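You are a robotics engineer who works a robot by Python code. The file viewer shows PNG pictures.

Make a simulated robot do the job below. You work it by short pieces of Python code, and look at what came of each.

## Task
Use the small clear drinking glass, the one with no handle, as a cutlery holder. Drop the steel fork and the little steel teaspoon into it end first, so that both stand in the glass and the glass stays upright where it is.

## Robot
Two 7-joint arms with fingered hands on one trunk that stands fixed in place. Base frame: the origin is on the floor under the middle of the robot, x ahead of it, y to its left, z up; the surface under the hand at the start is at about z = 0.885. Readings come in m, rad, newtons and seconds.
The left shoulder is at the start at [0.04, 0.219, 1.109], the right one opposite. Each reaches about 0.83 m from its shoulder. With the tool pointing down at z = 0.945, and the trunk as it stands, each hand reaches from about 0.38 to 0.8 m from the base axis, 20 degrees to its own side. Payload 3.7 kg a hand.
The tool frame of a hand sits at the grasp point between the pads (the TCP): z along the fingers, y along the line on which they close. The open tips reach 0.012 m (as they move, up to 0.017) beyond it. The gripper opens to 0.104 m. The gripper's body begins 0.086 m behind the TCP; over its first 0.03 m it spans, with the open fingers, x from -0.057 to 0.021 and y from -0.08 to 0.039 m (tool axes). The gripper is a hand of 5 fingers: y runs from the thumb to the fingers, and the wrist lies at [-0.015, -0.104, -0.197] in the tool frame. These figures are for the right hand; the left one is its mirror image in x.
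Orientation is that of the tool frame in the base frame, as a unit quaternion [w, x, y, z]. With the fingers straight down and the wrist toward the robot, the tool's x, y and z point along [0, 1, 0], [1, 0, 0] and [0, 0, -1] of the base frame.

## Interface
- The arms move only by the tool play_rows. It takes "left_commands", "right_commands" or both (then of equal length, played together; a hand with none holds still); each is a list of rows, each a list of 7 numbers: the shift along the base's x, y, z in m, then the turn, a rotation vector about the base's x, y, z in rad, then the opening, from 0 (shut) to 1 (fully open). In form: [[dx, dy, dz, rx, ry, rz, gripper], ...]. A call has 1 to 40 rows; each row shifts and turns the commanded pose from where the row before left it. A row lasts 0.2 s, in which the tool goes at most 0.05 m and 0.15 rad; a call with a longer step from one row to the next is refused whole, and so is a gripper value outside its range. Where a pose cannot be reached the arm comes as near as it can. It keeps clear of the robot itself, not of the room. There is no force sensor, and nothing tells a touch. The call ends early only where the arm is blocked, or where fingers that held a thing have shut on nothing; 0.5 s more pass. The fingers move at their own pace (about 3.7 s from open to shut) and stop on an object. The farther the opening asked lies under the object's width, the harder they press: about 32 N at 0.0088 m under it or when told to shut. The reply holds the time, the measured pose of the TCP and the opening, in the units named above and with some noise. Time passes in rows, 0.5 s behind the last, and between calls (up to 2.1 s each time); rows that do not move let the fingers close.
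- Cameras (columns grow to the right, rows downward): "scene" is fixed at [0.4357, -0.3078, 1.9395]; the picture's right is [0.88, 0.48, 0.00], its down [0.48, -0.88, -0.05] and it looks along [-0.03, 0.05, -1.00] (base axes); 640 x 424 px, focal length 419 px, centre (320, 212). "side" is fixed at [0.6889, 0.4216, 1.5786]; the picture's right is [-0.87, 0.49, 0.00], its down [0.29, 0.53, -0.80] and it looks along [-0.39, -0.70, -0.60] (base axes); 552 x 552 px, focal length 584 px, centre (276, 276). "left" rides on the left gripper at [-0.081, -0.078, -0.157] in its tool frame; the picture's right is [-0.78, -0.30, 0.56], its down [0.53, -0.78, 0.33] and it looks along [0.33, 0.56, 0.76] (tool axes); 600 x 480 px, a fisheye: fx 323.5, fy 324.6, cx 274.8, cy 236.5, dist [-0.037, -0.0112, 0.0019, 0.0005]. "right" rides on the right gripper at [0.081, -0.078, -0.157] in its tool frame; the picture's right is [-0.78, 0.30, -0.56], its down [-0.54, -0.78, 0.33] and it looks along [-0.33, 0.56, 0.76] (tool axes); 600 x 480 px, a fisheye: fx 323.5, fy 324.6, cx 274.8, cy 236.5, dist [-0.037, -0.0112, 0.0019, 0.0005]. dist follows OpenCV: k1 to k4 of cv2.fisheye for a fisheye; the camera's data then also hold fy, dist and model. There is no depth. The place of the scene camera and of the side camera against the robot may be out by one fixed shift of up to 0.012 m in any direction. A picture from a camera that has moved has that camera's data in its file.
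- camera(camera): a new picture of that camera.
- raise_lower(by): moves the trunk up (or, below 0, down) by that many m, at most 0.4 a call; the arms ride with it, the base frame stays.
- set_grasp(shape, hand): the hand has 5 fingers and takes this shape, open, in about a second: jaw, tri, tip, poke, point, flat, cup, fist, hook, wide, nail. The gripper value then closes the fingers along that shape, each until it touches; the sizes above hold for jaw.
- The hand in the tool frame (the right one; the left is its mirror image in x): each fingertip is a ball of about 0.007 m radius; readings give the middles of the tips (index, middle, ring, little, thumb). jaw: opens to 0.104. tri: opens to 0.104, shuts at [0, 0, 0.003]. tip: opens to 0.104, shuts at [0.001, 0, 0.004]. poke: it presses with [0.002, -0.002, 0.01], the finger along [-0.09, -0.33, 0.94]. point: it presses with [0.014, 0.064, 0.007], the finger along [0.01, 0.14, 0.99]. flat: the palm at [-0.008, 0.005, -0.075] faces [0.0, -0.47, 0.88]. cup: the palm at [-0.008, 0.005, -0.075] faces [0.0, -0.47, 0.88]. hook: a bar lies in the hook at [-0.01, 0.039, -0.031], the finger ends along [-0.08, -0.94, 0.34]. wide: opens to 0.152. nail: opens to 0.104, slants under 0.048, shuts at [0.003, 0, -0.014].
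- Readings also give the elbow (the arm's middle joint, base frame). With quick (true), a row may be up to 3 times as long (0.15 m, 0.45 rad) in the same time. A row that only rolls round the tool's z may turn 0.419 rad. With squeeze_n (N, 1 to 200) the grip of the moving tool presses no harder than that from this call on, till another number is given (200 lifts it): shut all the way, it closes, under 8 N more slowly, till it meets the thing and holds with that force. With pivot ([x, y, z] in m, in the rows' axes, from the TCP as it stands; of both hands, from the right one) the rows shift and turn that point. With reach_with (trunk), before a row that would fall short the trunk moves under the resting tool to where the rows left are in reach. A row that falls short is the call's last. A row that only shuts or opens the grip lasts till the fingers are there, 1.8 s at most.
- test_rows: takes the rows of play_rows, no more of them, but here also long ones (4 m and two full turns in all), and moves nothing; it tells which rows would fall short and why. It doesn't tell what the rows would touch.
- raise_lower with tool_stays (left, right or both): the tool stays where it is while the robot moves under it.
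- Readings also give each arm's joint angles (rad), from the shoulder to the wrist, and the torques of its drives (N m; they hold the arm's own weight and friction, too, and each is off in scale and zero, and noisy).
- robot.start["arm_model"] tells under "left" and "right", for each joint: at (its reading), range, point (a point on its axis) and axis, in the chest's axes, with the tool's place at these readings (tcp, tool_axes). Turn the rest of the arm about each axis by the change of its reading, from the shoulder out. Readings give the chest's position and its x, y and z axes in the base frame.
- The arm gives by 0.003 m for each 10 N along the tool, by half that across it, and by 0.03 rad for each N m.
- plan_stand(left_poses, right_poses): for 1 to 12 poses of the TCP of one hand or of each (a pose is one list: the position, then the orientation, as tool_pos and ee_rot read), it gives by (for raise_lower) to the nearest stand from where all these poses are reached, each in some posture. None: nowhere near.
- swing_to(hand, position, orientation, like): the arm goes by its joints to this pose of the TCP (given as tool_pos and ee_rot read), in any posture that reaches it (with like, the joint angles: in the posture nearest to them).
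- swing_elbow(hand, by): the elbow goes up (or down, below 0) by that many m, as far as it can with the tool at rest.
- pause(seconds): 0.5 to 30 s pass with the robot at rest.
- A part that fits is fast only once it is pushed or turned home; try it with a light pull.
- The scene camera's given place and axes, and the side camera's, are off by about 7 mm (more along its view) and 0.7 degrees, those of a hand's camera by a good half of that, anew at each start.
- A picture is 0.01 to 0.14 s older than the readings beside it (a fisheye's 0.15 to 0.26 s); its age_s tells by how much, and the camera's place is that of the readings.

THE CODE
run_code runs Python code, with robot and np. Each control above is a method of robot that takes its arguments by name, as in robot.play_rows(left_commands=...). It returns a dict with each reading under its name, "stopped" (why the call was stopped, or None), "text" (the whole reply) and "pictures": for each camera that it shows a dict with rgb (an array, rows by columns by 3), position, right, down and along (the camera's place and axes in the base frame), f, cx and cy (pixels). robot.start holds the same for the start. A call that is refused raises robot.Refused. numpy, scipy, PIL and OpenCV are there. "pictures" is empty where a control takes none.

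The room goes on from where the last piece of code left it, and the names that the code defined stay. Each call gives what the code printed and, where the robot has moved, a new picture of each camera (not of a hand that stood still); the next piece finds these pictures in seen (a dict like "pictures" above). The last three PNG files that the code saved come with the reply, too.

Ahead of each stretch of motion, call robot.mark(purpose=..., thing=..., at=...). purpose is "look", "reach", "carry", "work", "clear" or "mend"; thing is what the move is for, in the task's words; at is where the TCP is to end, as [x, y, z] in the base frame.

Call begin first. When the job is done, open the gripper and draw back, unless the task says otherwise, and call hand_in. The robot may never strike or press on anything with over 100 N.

Request:
begin()

```text
The code runs in /workdir/runs/start0.
time: 0.0
left_tool_pos: [0.4909, 0.0197, 1.27]
left_ee_rot: [0.0, 0.707, 0.707, 0.001]
left_width: 0.1035
left_shape: jaw
left_fingertips: [[-0.0061, 0.0574, 0.0035], [0.0113, 0.0592, 0.0037], [0.0281, 0.0613, 0.0004], [0.0429, 0.0576, -0.0188], [-0.0001, -0.059, 0.0019]]
left_joint angles: [2.225, 0.187, -1.302, 1.166, -1.672, 1.822, -2.173]
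left_joint torques: [13.29, 1.65, 5.25, -2.2, -0.73, -0.5, -0.09]
left_elbow: [0.2857, 0.2566, 1.3062]
right_tool_pos: [0.2672, -0.3333, 1.2318]
right_ee_rot: [0.0, 0.708, 0.706, 0.001]
right_width: 0.1038
right_shape: jaw
right_fingertips: [[0.006, 0.0572, 0.0029], [-0.0105, 0.0589, 0.004], [-0.0286, 0.0593, 0.0002], [-0.0432, 0.0568, -0.019], [0.0003, -0.0583, 0.0019]]
right_joint angles: [0.55, 2.101, 0.407, 1.991, 2.168, -1.595, 0.564]
right_joint torques: [2.35, 5.92, 4.5, -4.05, -0.57, 0.61, 0.0]
right_elbow: [-0.0323, -0.4886, 1.2614]
trunk travel left (down, up): [-0.346, 0.125]
chest position: [0.0005, -0.002, 1.1085]
chest axes: [[1.0, 0.0002, -0.0005], [-0.0002, 1.0, 0.0016], [0.0005, -0.0016, 1.0]]
at 0 s; pictures: scene, right, left, side
```

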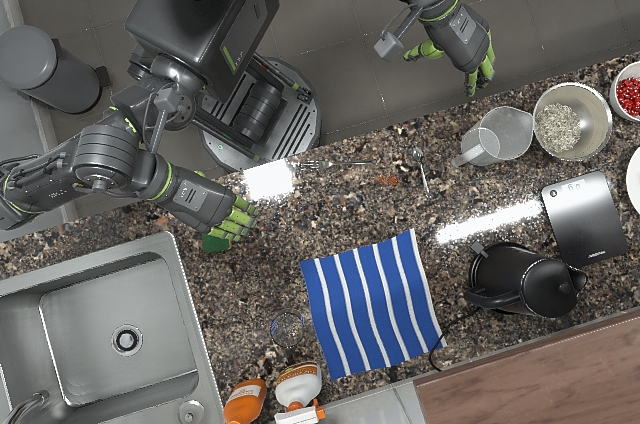

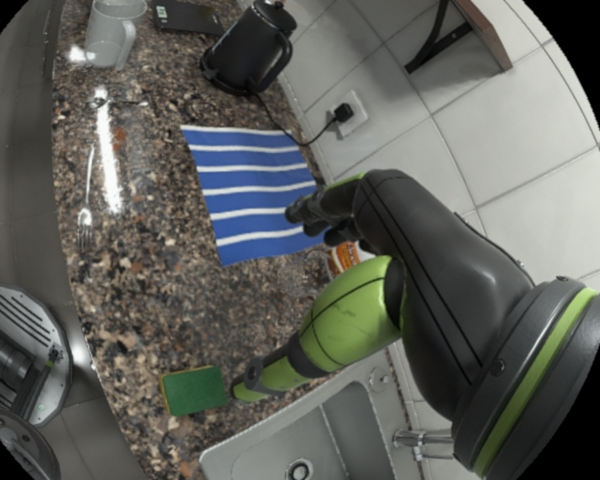

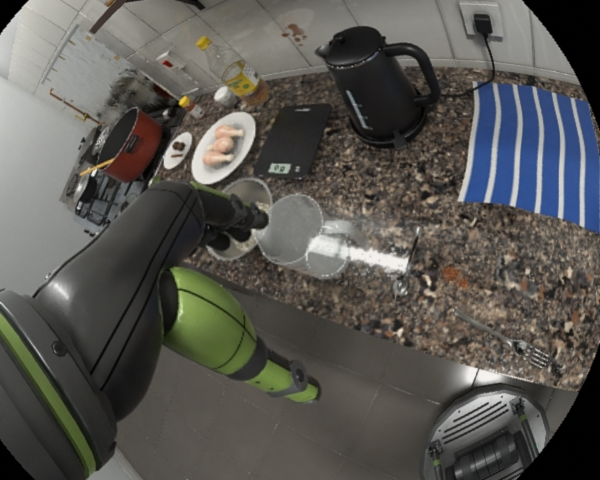

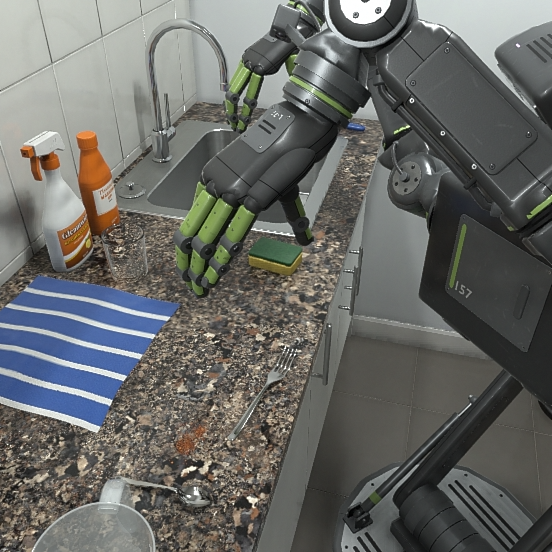

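```python
import numpy as np, cv2
from PIL import Image
S=robot.start
print(S.keys())
P=S['pictures']
for k,v in P.items():
    print(k,{a:(b if a!='rgb' else b.shape) for a,b in v.items()})
print(S['arm_model'])
def crop(pic,box,sc,name):
    im=Image.fromarray(np.asarray(pic['rgb']).astype(np.uint8)).crop(box)
    im=im.resize((im.width*sc,im.height*sc),Image.BICUBIC); im.save(name)
crop(P['scene'],(280,125,460,215),6,'a.png')
crop(P['scene'],(230,280,350,400),8,'b.png')
crop(P['side'],(90,320,330,530),5,'c.png')
```

```text
dict_keys(['stopped', 'text', 'time', 'left_tool_pos', 'left_ee_rot', 'left_width', 'left_shape', 'left_fingertips', 'left_joint angles', 'left_joint torques', 'left_elbow', 'right_tool_pos', 'right_ee_rot', 'right_width', 'right_shape', 'right_fingertips', 'right_joint angles', 'right_joint torques', 'right_elbow', 'trunk travel left (down, up)', 'chest position', 'chest axes', 'pictures', 'arm_model'])
scene {'position': array([ 0.4357, -0.3078,  1.9395]), 'right': array([0.8787, 0.4774, 0.    ]), 'down': array([ 0.4767, -0.8775, -0.0525]), 'along': array([-0.0251,  0.0462, -0.9986]), 'f': 419.0, 'cx': 320.0, 'cy': 212.0, 'age_s': 0.101, 'rgb': (424, 640, 3)}
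right {'position': array([ 0.1892, -0.2517,  1.3906]), 'right': array([ 0.2965, -0.7766,  0.5558]), 'down': array([-0.7772, -0.5344, -0.3321]), 'along': array([ 0.555 , -0.3335, -0.7621]), 'f': 323.5, 'cx': 274.8, 'cy': 236.5, 'fy': 324.6, 'dist': array([-0.037 , -0.0112,  0.0019,  0.0005]), 'model': 'fisheye', 'age_s': 0.23, 'rgb': (480, 600, 3)}
left {'position': array([ 0.4145, -0.0617,  1.4261]), 'right': array([-0.2958, -0.7764, -0.5566]), 'down': array([-0.7777,  0.534 , -0.3316]), 'along': array([ 0.5546,  0.3349, -0.7617]), 'f': 323.5, 'cx': 274.8, 'cy': 236.5, 'fy': 324.6, 'dist': array([-0.037 , -0.0112,  0.0019,  0.0005]), 'model': 'fisheye', 'age_s': 0.213, 'rgb': (480, 600, 3)}
side {'position': array([0.6889, 0.4216, 1.5786]), 'right': array([-0.8729,  0.4879,  0.    ]), 'down': array([ 0.2942,  0.5264, -0.7977]), 'along': array([-0.3892, -0.6963, -0.603 ]), 'f': 583.5, 'cx': 276.0, 'cy': 276.0, 'age_s': 0.055, 'rgb': (552, 552, 3)}
{'left': {'at': [2.2246, 0.18588, -1.30219, 1.1664, -1.6715, 1.8216, -2.17206], 'range': [[-1.15192, 2.96706], [-0.40143, 2.56563], [-2.56563, 2.56563], [0.03491, 2.51327], [-2.86234, 2.86234], [-2.00713, 2.00713], [-3.00197, 3.00197]], 'point': [[0.0394, 0.1524, 0.0004], [0.0394, 0.2209, 0.0003], [0.1136, 0.2386, 0.0572], [0.2864, 0.2609, 0.1963], [0.3279, 0.197, 0.2544], [0.3853, 0.0382, 0.36], [0.4184, 0.0382, 0.316]], 'axis': [[0.0, -1.0, 0.0016], [-0.6087, 0.0013, 0.7934], [-0.7798, -0.1858, -0.5979], [0.6258, -0.262, -0.7347], [-0.2883, 0.7975, -0.5299], [0.6582, 0.567, 0.4952], [-0.6021, 0.0016, 0.7984]], 'slides': [False, False, False, False, False, False, False], 'tcp': [0.4898, 0.0228, 0.1628], 'tool_axes': [[-0.0003, 1.0, -0.0023], [1.0, 0.0003, 0.0004], [0.0004, -0.0023, -1.0]]}, 'right': {'at': [0.5503, 2.1012, 0.40719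, 1.9909, 2.16822, -1.5961, 0.56426], 'range': [[-1.15192, 2.96706], [-0.40143, 2.56563], [-2.56563, 2.56563], [0.03491, 2.51327], [-2.86234, 2.86234], [-2.00713, 2.00713], [-3.00197, 3.00197]], 'point': [[0.0394, -0.1489, 0.0008], [0.0394, -0.2174, 0.001], [0.0142, -0.2994, 0.0421], [-0.0325, -0.4868, 0.1535], [0.0294, -0.4507, 0.2172], [0.1606, -0.344, 0.3223], [0.1938, -0.3441, 0.2784]], 'axis': [[0.0, -1.0, 0.0016], [-0.8521, -0.0008, -0.5234], [-0.2647, -0.8619, 0.4324], [-0.752, 0.4652, 0.467], [0.6592, 0.5356, 0.5279], [0.4268, -0.8444, 0.3238], [0.6023, -0.0017, -0.7982]], 'slides': [False, False, False, False, False, False, False], 'tcp': [0.2652, -0.3294, 0.1251], 'tool_axes': [[0.0001, 1.0, -0.002], [1.0, -0.0001, 0.0006], [0.0006, -0.002, -1.0]]}}
at 0 s; pictures: a.png, b.png, c.png
```

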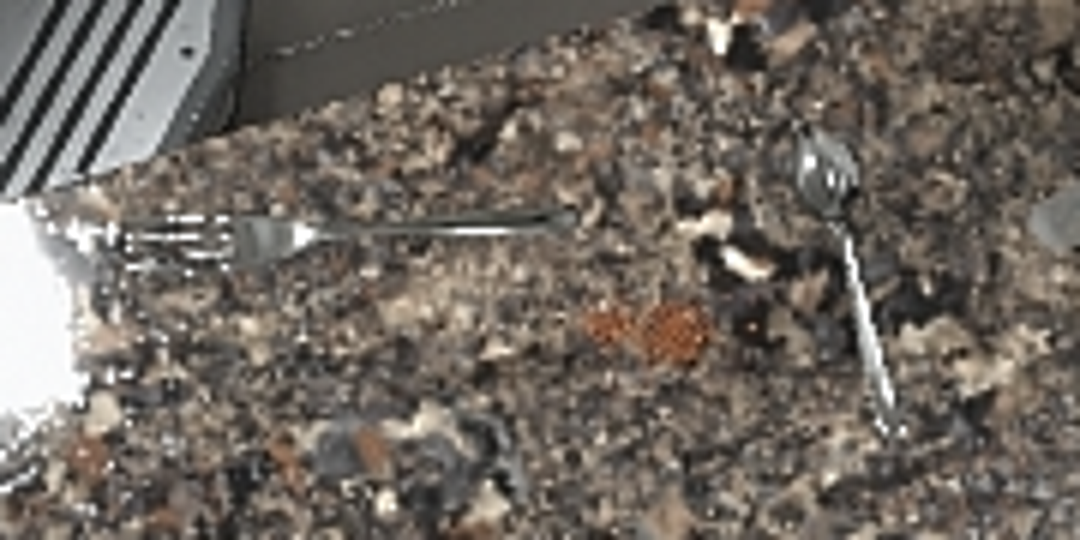

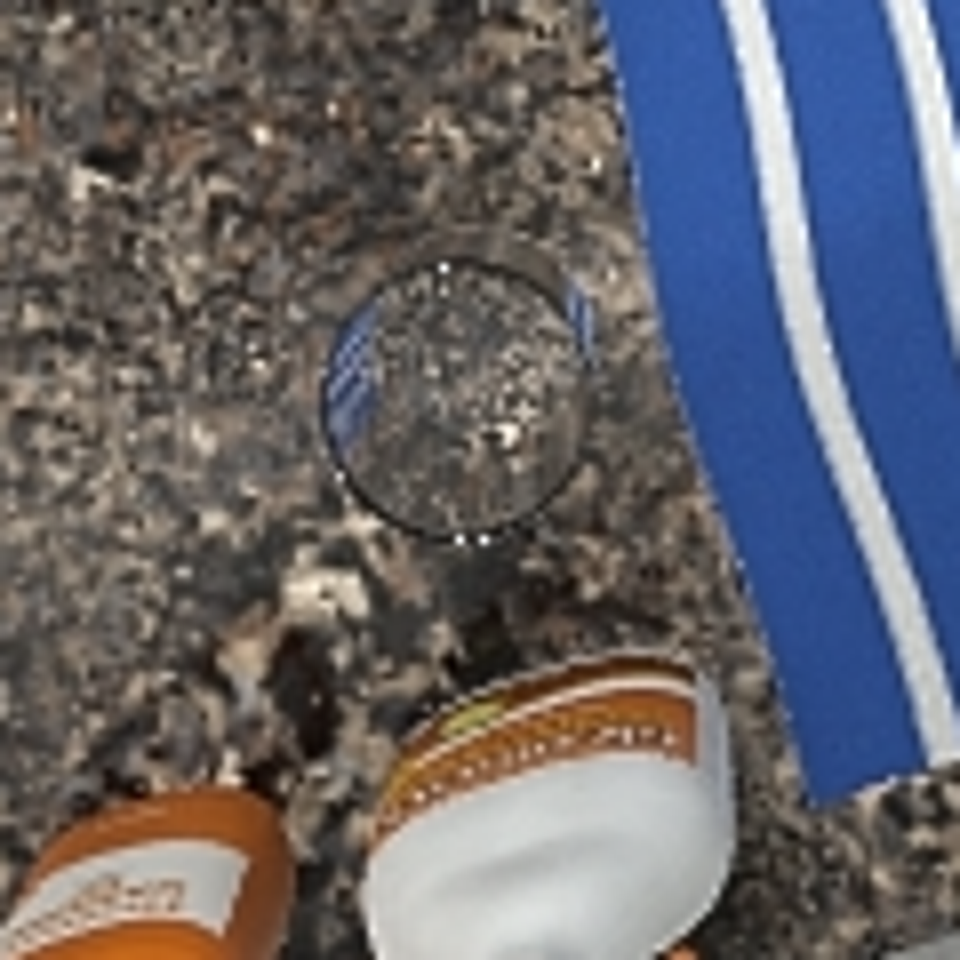

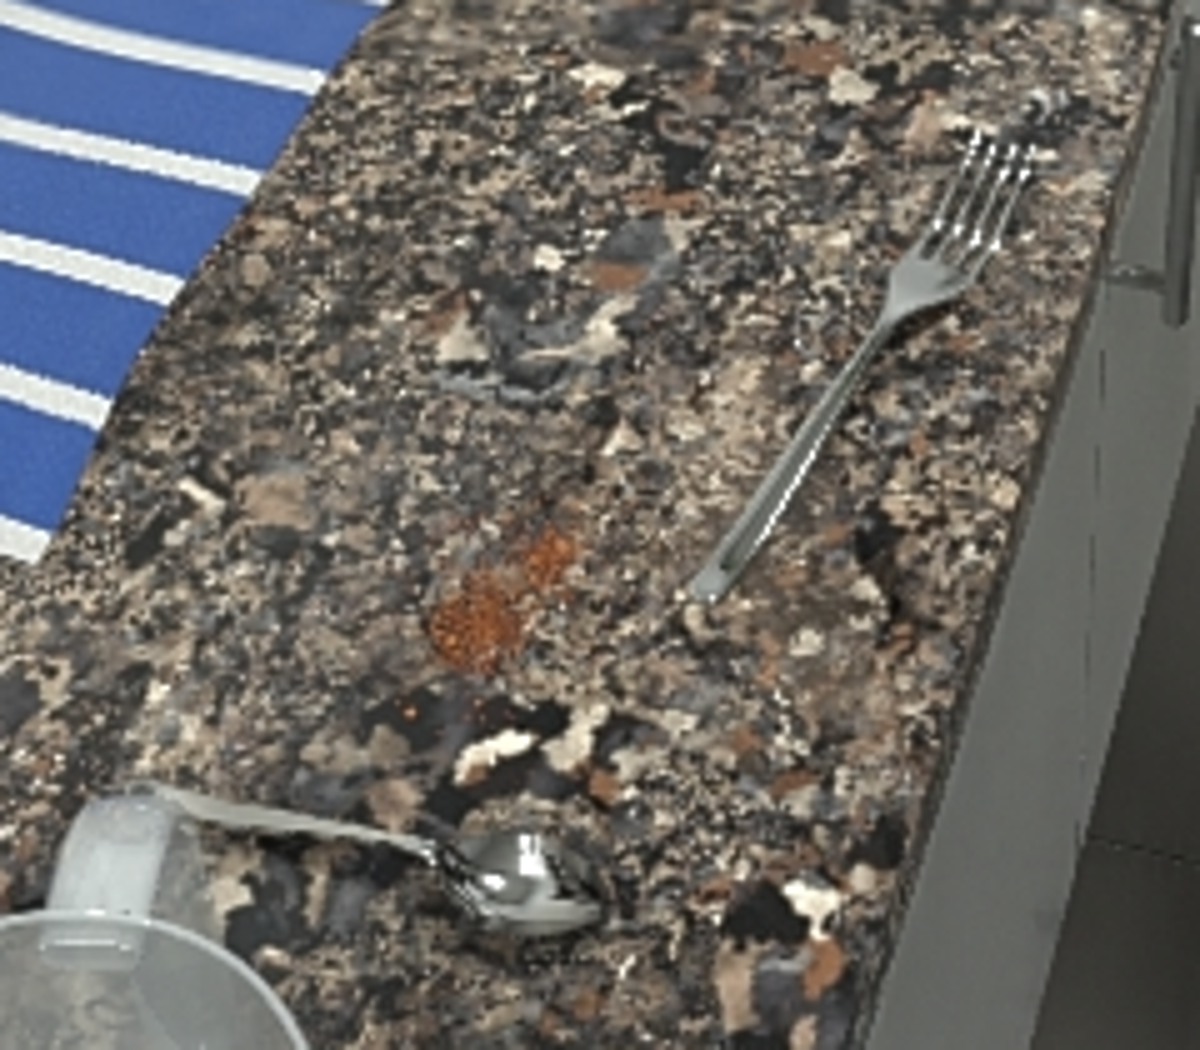

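```python
def ray(pic,u,v):
    if pic.get('model')=='fisheye':
        K=np.array([[pic['f'],0,pic['cx']],[0,pic['fy'],pic['cy']],[0,0,1]])
        p=cv2.fisheye.undistortPoints(np.array([[[u,v]]],float),K,np.array(pic['dist'],float))[0,0]
    else:
        p=((u-pic['cx'])/pic['f'],(v-pic['cy'])/pic['f'])
    d=p[0]*np.array(pic['right'])+p[1]*np.array(pic['down'])+np.array(pic['along'])
    return np.array(pic['position']),d/np.linalg.norm(d)
def onz(pic,u,v,z=0.885):
    o,d=ray(pic,u,v); return o+d*(z-o[2])/d[2]
def proj(pic,X):
    X=np.atleast_2d(X)-np.array(pic['position'])
    c=np.stack([X@pic['right'],X@pic['down'],X@pic['along']],1)
    if pic.get('model')=='fisheye':
        r=np.hypot(c[:,0],c[:,1]); th=np.arctan2(r,c[:,2]); k=pic['dist']
        td=th*(1+k[0]*th**2+k[1]*th**4+k[2]*th**6+k[3]*th**8)
        return np.stack([pic['cx']+pic['f']*td*c[:,0]/r,pic['cy']+pic['fy']*td*c[:,1]/r],1)
    return np.stack([pic['cx']+pic['f']*c[:,0]/c[:,2],pic['cy']+pic['f']*c[:,1]/c[:,2]],1)
def tri(*rs):
    A=np.zeros((3,3));b=np.zeros(3)
    for o,d in rs:
        M=np.eye(3)-np.outer(d,d);A+=M;b+=M@o
    X=np.linalg.solve(A,b)
    return X,[np.linalg.norm(np.cross(X-o,d)) for o,d in rs]
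np.set_printoptions(precision=4,suppress=True)
sc,sd=P['scene'],P['side']
def A(u,v): return (280+u/6-.5,125+v/6-.5)
def C(u,v): return (90+u/5-.5,320+v/5-.5)
for n,a,c in [('fork handle end',A(578,218),C(703,597)),('tines',A(125,248),C(1005,138)),('neck',A(320,233),C(888,320)),('spoon tip',A(812,128),C(607,905)),('spoon end',A(895,437),C(140,795)),('neck',A(840,225),C(435,850)),('stain',A(675,335),C(478,625)),('white',A(745,262),C(492,755))]:
    print(n,onz(sc,*a),onz(sd,*c),tri(ray(sc,*a),ray(sd,*c)))
crop(P['side'],(70,190,190,310),8,'a.png')
crop(P['left'],(380,210,570,390),6,'b.png')
crop(P['right'],(50,70,190,270),6,'c.png')
```

```text
fork handle end [ 0.4716 -0.0772  0.885 ] [ 0.4886 -0.0721  0.885 ] (array([ 0.4787, -0.0773,  0.8746]), [np.float64(0.00720745032536361), np.float64(0.007207450325363607)])
tines [ 0.3094 -0.1798  0.885 ] [ 0.3174 -0.1926  0.885 ] (array([ 0.3161, -0.1833,  0.8939]), [np.float64(0.0060321356936981225), np.float64(0.006032135693698042)])
neck [ 0.3788 -0.1349  0.885 ] [ 0.3914 -0.1396  0.885 ] (array([ 0.3851, -0.1375,  0.8854]), [np.float64(0.0066748064671264375), np.float64(0.006674806467126627)])
spoon tip [0.5406 0.004  0.885 ] [0.5527 0.0037 0.885 ] (array([0.5465, 0.0033, 0.8813]), [np.float64(0.0058184658002565295), np.float64(0.005818465800256648)])
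spoon end [ 0.6326 -0.0954  0.885 ] [ 0.6495 -0.0878  0.885 ] (array([ 0.642 , -0.0945,  0.8725]), [np.float64(0.007156991277419432), np.float64(0.007156991277419629)])
neck [ 0.5703 -0.027   0.885 ] [ 0.586  -0.0333  0.885 ] (array([ 0.5782, -0.0297,  0.8865]), [np.float64(0.00843172244155751), np.float64(0.008431722441557599)])
stain [ 0.531  -0.1015  0.885 ] [ 0.5489 -0.0947  0.885 ] (array([ 0.5393, -0.1013,  0.8728]), [np.float64(0.007516336199007918), np.float64(0.007516336199007933)])
white [ 0.5424 -0.06    0.885 ] [ 0.5617 -0.053   0.885 ] (array([ 0.5515, -0.0593,  0.8719]), [np.float64(0.008169387847190197), np.float64(0.008169387847190263)])
at 0 s; pictures: a.png, b.png, c.png
```

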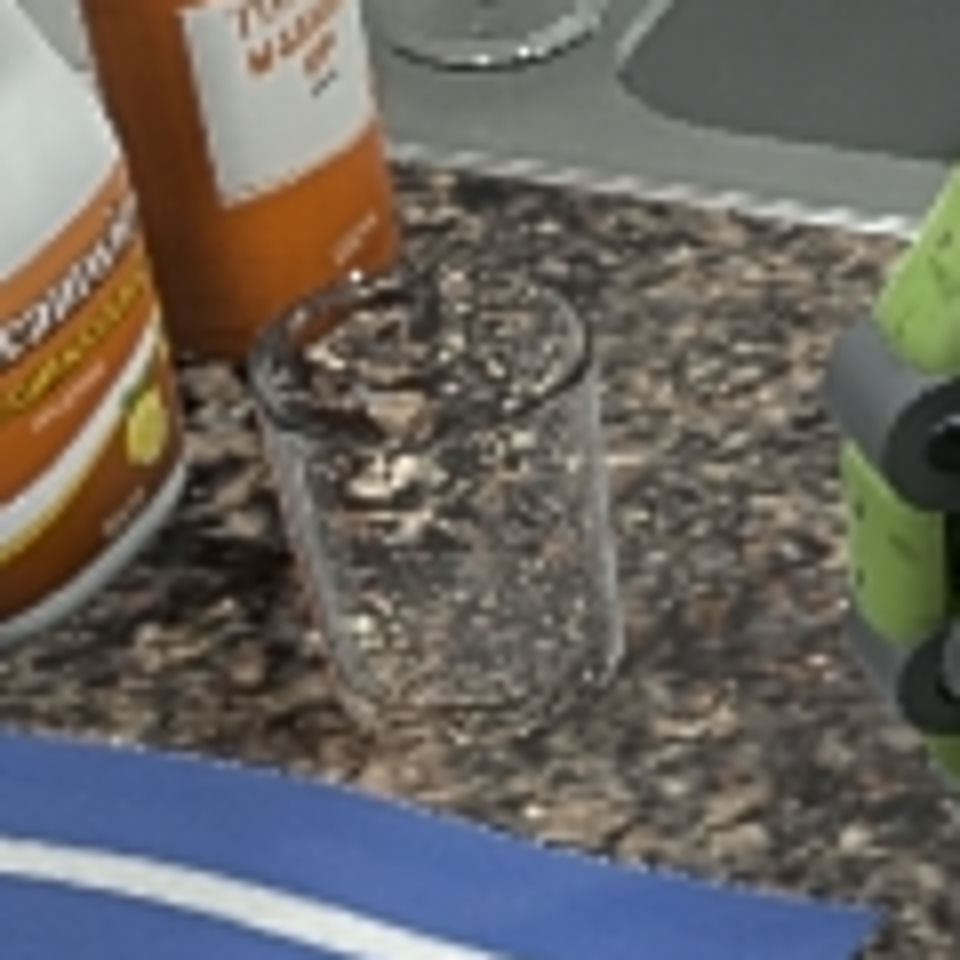

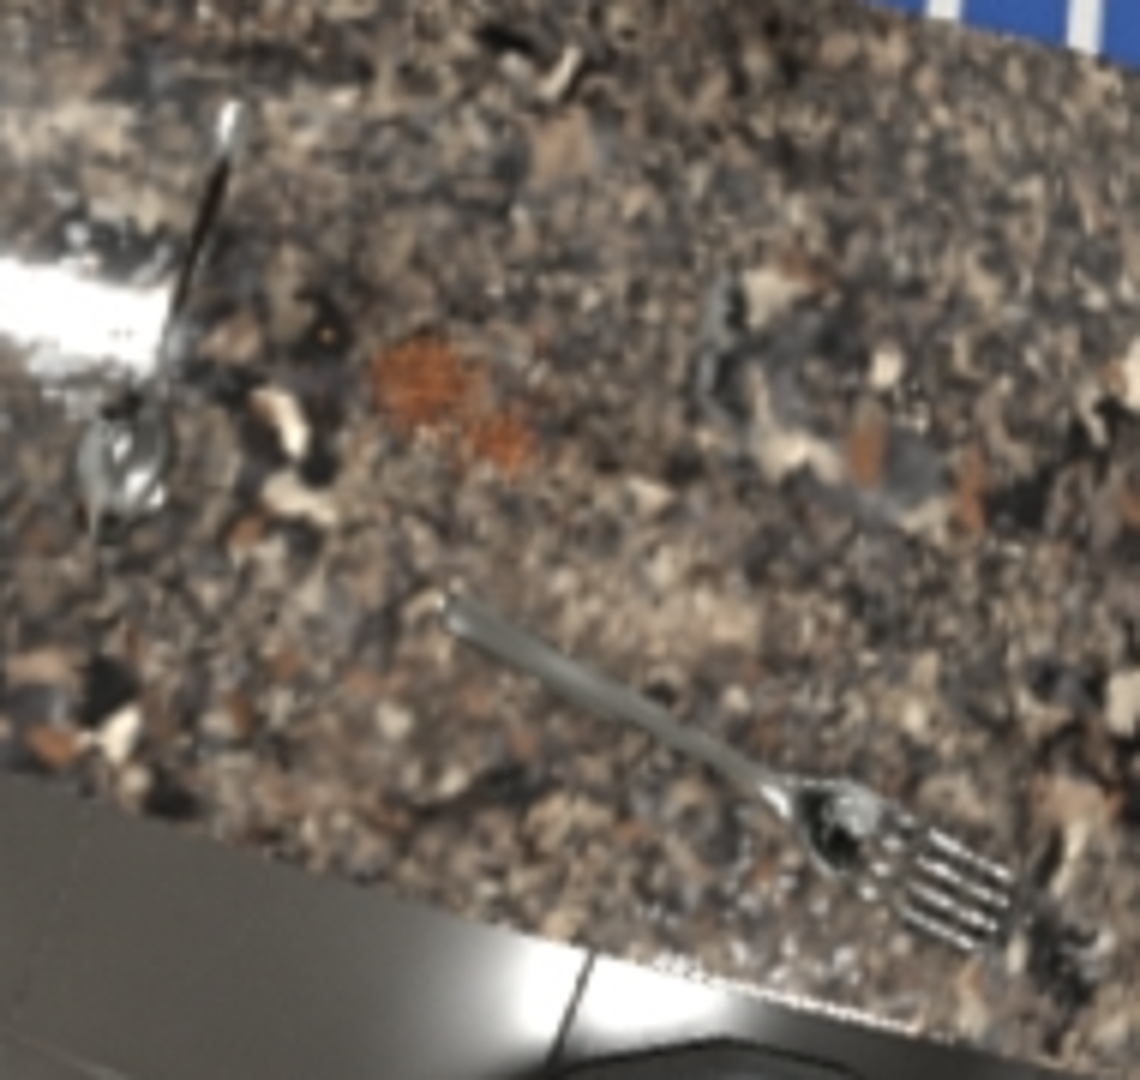

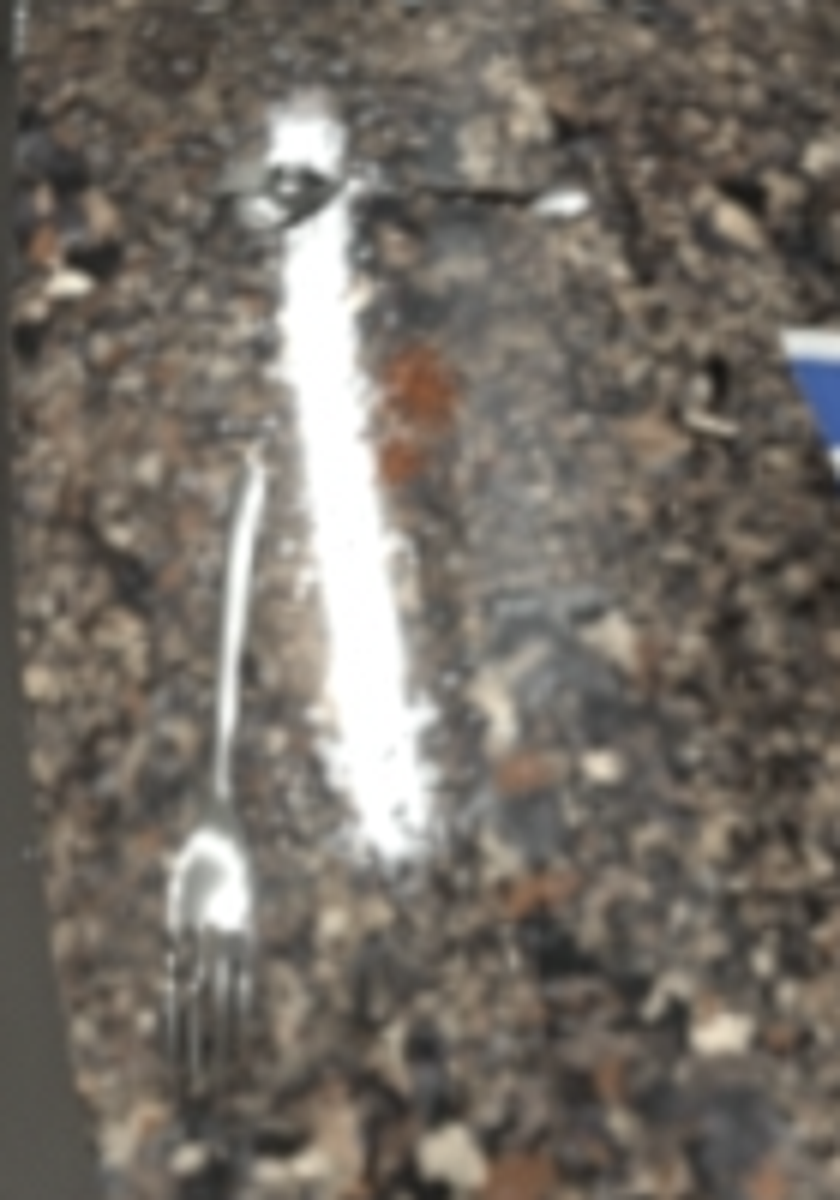

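```python
def avgpic(cam,n=5):
    ps=[robot.camera(camera=cam)['pictures'][cam] for i in range(n)]
    p=dict(ps[0]); p['rgb']=np.mean([q['rgb'].astype(float) for q in ps],0)
    for k in ['position','right','down','along']: p[k]=np.mean([q[k] for q in ps],0)
    return p
P0={c:avgpic(c) for c in ['scene','side','left','right']}
def rect(pic,z=0.885,x0=0.1,x1=0.95,y0=-0.75,y1=0.15,res=0.001):
    # image: row = -x , col = -y
    xs=np.arange(x1,x0,-res); ys=np.arange(y1,y0,-res)
    X,Y=np.meshgrid(xs,ys,indexing='ij')
    uv=proj(pic,np.stack([X.ravel(),Y.ravel(),np.full(X.size,z)],1)).reshape(X.shape+(2,)).astype(np.float32)
    return cv2.remap(np.asarray(pic['rgb']).astype(np.float32),uv[...,0],uv[...,1],cv2.INTER_CUBIC).clip(0,255).astype(np.uint8)
Rr={c:rect(P0[c]) for c in P0}
Image.fromarray(np.vstack([np.hstack([Rr['scene'],Rr['side']]),np.hstack([Rr['left'],Rr['right']])])).save('a.png')
for c in P0: print(c,P0[c]['position'],P0[c]['along'])
```

```text
scene [ 0.4357 -0.3078  1.9395] [-0.0251  0.0462 -0.9986]
side [0.6889 0.4216 1.5786] [-0.3892 -0.6963 -0.603 ]
left [ 0.4145 -0.0617  1.4261] [ 0.5546  0.3349 -0.7617]
right [ 0.1892 -0.2517  1.3906] [ 0.555  -0.3335 -0.7621]
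at 0 s; pictures: a.png
```

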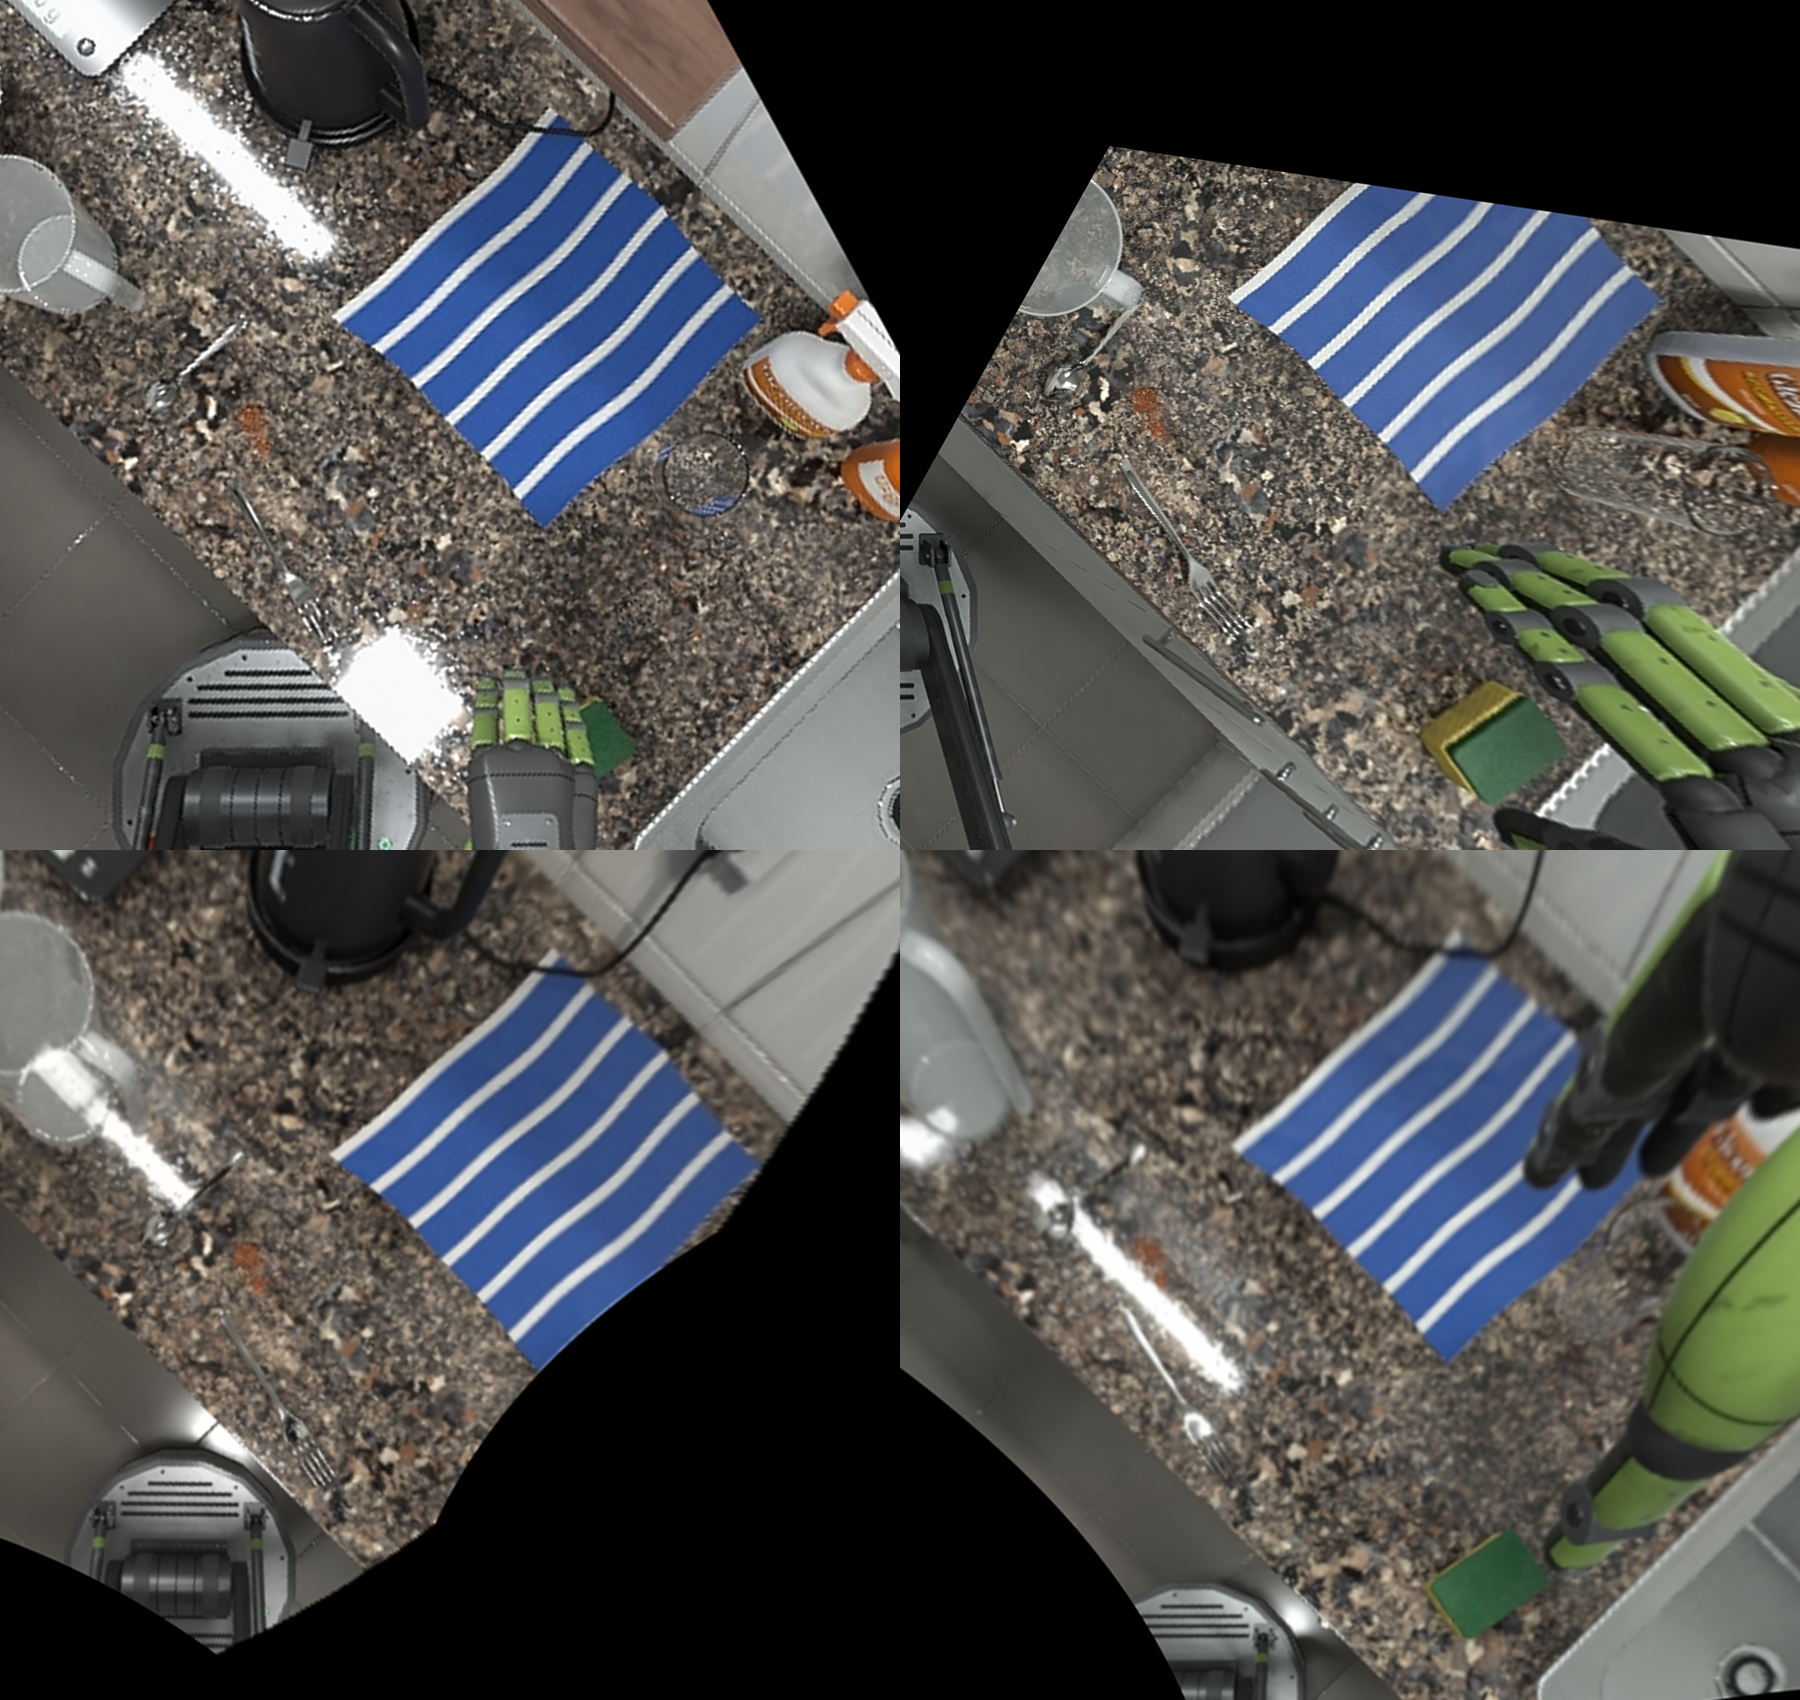

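```python
from scipy.spatial.transform import Rotation as Rot
from scipy.optimize import least_squares
def prep(im,s=2.0):
    g=cv2.cvtColor(im,cv2.COLOR_RGB2GRAY).astype(np.float32)
    return cv2.GaussianBlur(g,(0,0),s)-cv2.GaussianBlur(g,(0,0),12)
def match(pa,pb,z=0.885,w=30,sr=28,step=35,thr=0.62,ext=dict(x0=0.05,x1=1.05,y0=-0.8,y1=0.25),s=2.0):
    ia,ib=rect(pa,z,**ext),rect(pb,z,**ext)
    a,b=prep(ia,s),prep(ib,s); out=[]
    for r in range(w+sr,a.shape[0]-w-sr,step):
        for c in range(w+sr,a.shape[1]-w-sr,step):
            t=a[r-w:r+w+1,c-w:c+w+1]; pt=ia[r-w:r+w+1,c-w:c+w+1].astype(float)
            if t.std()<5 or (pt.sum(2)==0).any(): continue
            m=pt.mean((0,1))
            if not(m[0]>m[2]+6 and m[0]>m[1]+2 and m[0]<m[2]+40): continue
            if ((pt[...,2]-pt[...,0])>40).mean()>0.01: continue
            loc=cv2.blur(t**2,(15,15))
            if loc.min()<4: continue
            res=cv2.matchTemplate(b[r-w-sr:r+w+sr+1,c-w-sr:c+w+sr+1],t,cv2.TM_CCOEFF_NORMED)
            _,mx,_,(j,i)=cv2.minMaxLoc(res)
            if mx<thr or i in(0,2*sr) or j in (0,2*sr): continue
            di=0.5*(res[i-1,j]-res[i+1,j])/(res[i-1,j]-2*mx+res[i+1,j]); dj=0.5*(res[i,j-1]-res[i,j+1])/(res[i,j-1]-2*mx+res[i,j+1])
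            Xa=np.array([ext['x1']-r*.001,ext['y1']-c*.001,z]); Xb=Xa-np.array([(i+di-sr)*.001,(j+dj-sr)*.001,0])
            out.append((proj(pa,Xa)[0],proj(pb,Xb)[0]))
    return np.array(out)
cams=['scene','side','left','right']
M={}
for i in range(4):
    for j in range(i+1,4):
        M[(cams[i],cams[j])]=match(P0[cams[i]],P0[cams[j]]); print(cams[i],cams[j],len(M[(cams[i],cams[j])]))
def adj(pic,p):
    # p: shift & rotation in the camera's own axes
    q=dict(pic); Rm=np.stack([pic['right'],pic['down'],pic['along']],1)
    U,_,Vt=np.linalg.svd(Rm); Rm=U@Vt
    q['position']=np.array(pic['position'])+Rm@p[:3]
    Rn=Rm@Rot.from_rotvec(p[3:6]).as_matrix()
    q['right'],q['down'],q['along']=Rn.T
    return q
def onzN(pic,uv,z):
    uv=np.asarray(uv,float)
    if pic.get('model')=='fisheye':
        K=np.array([[pic['f'],0,pic['cx']],[0,pic['fy'],pic['cy']],[0,0,1]])
        p=cv2.fisheye.undistortPoints(np.ascontiguousarray(uv[None]),K,np.array(pic['dist'],float))[0]
    else: p=(uv-[pic['cx'],pic['cy']])/pic['f']
    d=p[:,:1]*pic['right']+p[:,1:]*pic['down']+pic['along']; o=pic['position']
    return o+d*((z-o[2])/d[:,2:])
def resid(x):
    pc={c:adj(P0[c],x[6*i:6*i+6]) for i,c in enumerate(cams)}
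    for c in ['scene','side']: pc[c]['position']=pc[c]['position']+x[25:28]
    z=0.885+x[24]; r=[]
    for (a,b),m in M.items():
        if len(m): r.append(((onzN(pc[a],m[:,0],z)-onzN(pc[b],m[:,1],z))[:,:2]/0.001).ravel())
    r=np.concatenate(r); r=np.sign(r)*np.sqrt(np.log1p(r**2))
    sig=np.array([.004,.004,.006,.007,.007,.007]*2+[.0025,.0025,.003,.0045,.0045,.0045]*2+[.004]+[.005]*3)
    return np.concatenate([r,x/sig])
sol=least_squares(resid,np.zeros(28),x_scale=0.005)
x=sol.x; print(x[:24].reshape(4,6),x[24:], np.median(np.abs(sol.fun[:-28])))
print(np.sqrt(np.diag(np.linalg.inv(sol.jac.T@sol.jac))))
PC={c:adj(P0[c],x[6*i:6*i+6]) for i,c in enumerate(cams)}
for c in ['scene','side']: PC[c]['position']=PC[c]['position']+x[25:28]
Z0=0.885+x[24]
```

```text
scene side 97
scene left 89
scene right 111
side left 77
side right 99
left right 108
[[ 0.0029 -0.001  -0.0053 -0.0015  0.0063  0.0072]
 [-0.0005 -0.001   0.0065  0.001   0.0073  0.0027]
 [-0.0009 -0.0019 -0.0032 -0.0064 -0.0012 -0.0085]
 [-0.0035  0.0014  0.0031 -0.001  -0.0043  0.0053]] [ 0.0016  0.0017 -0.0009  0.0023] 0.12085396108873211
[0.003  0.003  0.0037 0.002  0.002  0.0025 0.0029 0.003  0.0038 0.0006
 0.002  0.0016 0.0019 0.0018 0.0018 0.0016 0.0016 0.002  0.0018 0.0019
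 0.0019 0.0015 0.0011 0.0019 0.0028 0.003  0.0031 0.0033]
at 0 s; pictures: none, as the robot has not moved
```

```python
def strip(pic,c,ang,z,L=0.24,W=0.06,res=0.0002):
    e=np.array([np.cos(ang),np.sin(ang),0]); n=np.array([-e[1],e[0],0])
    s=np.arange(-L/2,L/2,res); t=np.arange(W/2,-W/2,-res)
    T,Sg=np.meshgrid(t,s,indexing='ij')
    X=np.array([c[0],c[1],z])+Sg.reshape(-1,1)*e+T.reshape(-1,1)*n
    uv=proj(pic,X).reshape(T.shape+(2,)).astype(np.float32)
    im=cv2.remap(np.asarray(pic['rgb']).astype(np.float32),uv[...,0],uv[...,1],cv2.INTER_CUBIC).clip(0,255).astype(np.uint8)
    h,w=im.shape[:2]
    for k in range(-int(L*50),int(L*50)+1):
        u=int(round(w/2+k*0.01/res)); cv2.circle(im,(u,h//2),1 if k%5 else 2,(255,0,0),-1)
    return im
sc,sd,lf,rt=[PC[c] for c in cams]
def Bl(u,v): return (380+u/6-.5,210+v/6-.5)
def Br(u,v): return (50+u/6-.5,70+v/6-.5)
pts={}
for n,a,c,l,r in [('fend',A(578,218),C(703,597),Bl(443,605),Br(256,450)),('tines',A(125,248),C(1005,138),Bl(1000,912),Br(205,1085)),('fneck',A(320,233),C(888,320),Bl(770,790),Br(220,810)),('stip',A(812,128),C(607,905),Bl(112,520),Br(228,195)),('send',A(895,437),C(140,795),Bl(235,100),Br(590,203)),('sneck',A(840,225),C(435,850),Bl(160,375),Br(360,188))]:
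    pts[n]=tri(ray(sc,*a),ray(sd,*c),ray(lf,*l),ray(rt,*r)); print(n,pts[n][0],np.array(pts[n][1]))
fc=(pts['fend'][0]+pts['tines'][0])/2; d=pts['fend'][0]-pts['tines'][0]; fa=np.arctan2(d[1],d[0]); print(fc,np.degrees(fa),np.linalg.norm(d))
spc=(pts['send'][0]+pts['stip'][0])/2; d=pts['send'][0]-pts['stip'][0]; sa=np.arctan2(d[1],d[0]); print(spc,np.degrees(sa),np.linalg.norm(d))
Image.fromarray(np.vstack([strip(PC[c],fc,fa,Z0+0.005) for c in cams])).save('a.png')
Image.fromarray(np.vstack([strip(PC[c],spc,sa,Z0+0.005) for c in cams])).save('b.png')
g=tri(ray(sc,230+455/8-.5,280+400/8-.5),ray(sd,70+420/8-.5,190+355/8-.5)); print('rim',g)
print('base',onz(sd,70+485/8-.5,190+665/8-.5,Z0))
def over(pic,curves,box,s):
    im=np.array(Image.fromarray(np.asarray(pic['rgb']).clip(0,255).astype(np.uint8)).crop(box).resize(((box[2]-box[0])*s,(box[3]-box[1])*s),Image.BICUBIC))
    for X in curves:
        for u,v in (proj(pic,X)-box[:2]+.5)*s: cv2.circle(im,(int(u),int(v)),1,(0,255,0),-1)
    return im
def circ(c,r,n=30):
    t=np.linspace(0,2*np.pi,n,endpoint=False); return np.array(c)+r*np.stack([np.cos(t),np.sin(t),0*t],1)
G=g[0]; cs=[circ(G,0.039),circ([G[0],G[1],Z0],0.035)]
Image.fromarray(np.hstack([over(sc,cs,(255,290,325,370),8),over(sd,cs,(90,210,160,290),8),over(rt,cs,(265,235,345,315),8)])).save('c.png')
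```

```text
fend [ 0.4849 -0.0729  0.8923] [0.0022 0.0014 0.     0.0021]
tines [ 0.3209 -0.1775  0.9039] [0.001  0.0012 0.0008 0.002 ]
fneck [ 0.3893 -0.1338  0.8939] [0.002  0.0017 0.0016 0.0027]
stip [0.5529 0.0026 0.8973] [0.0021 0.0047 0.0037 0.0028]
send [ 0.6458 -0.0928  0.8876] [0.0002 0.0027 0.0019 0.0021]
sneck [ 0.5832 -0.0304  0.9   ] [0.0037 0.0019 0.0016 0.0039]
[ 0.4029 -0.1252  0.8981] 32.54894128554484 0.1949102574315636
[ 0.5994 -0.0451  0.8925] -45.763177020731334 0.13346846863631825
rim (array([ 0.4807, -0.5337,  0.9771]), [np.float64(0.0006104902051492317), np.float64(0.0006104902051493539)])
base [ 0.4799 -0.5319  0.8866]
at 0 s; pictures: a.png, b.png, c.png
```

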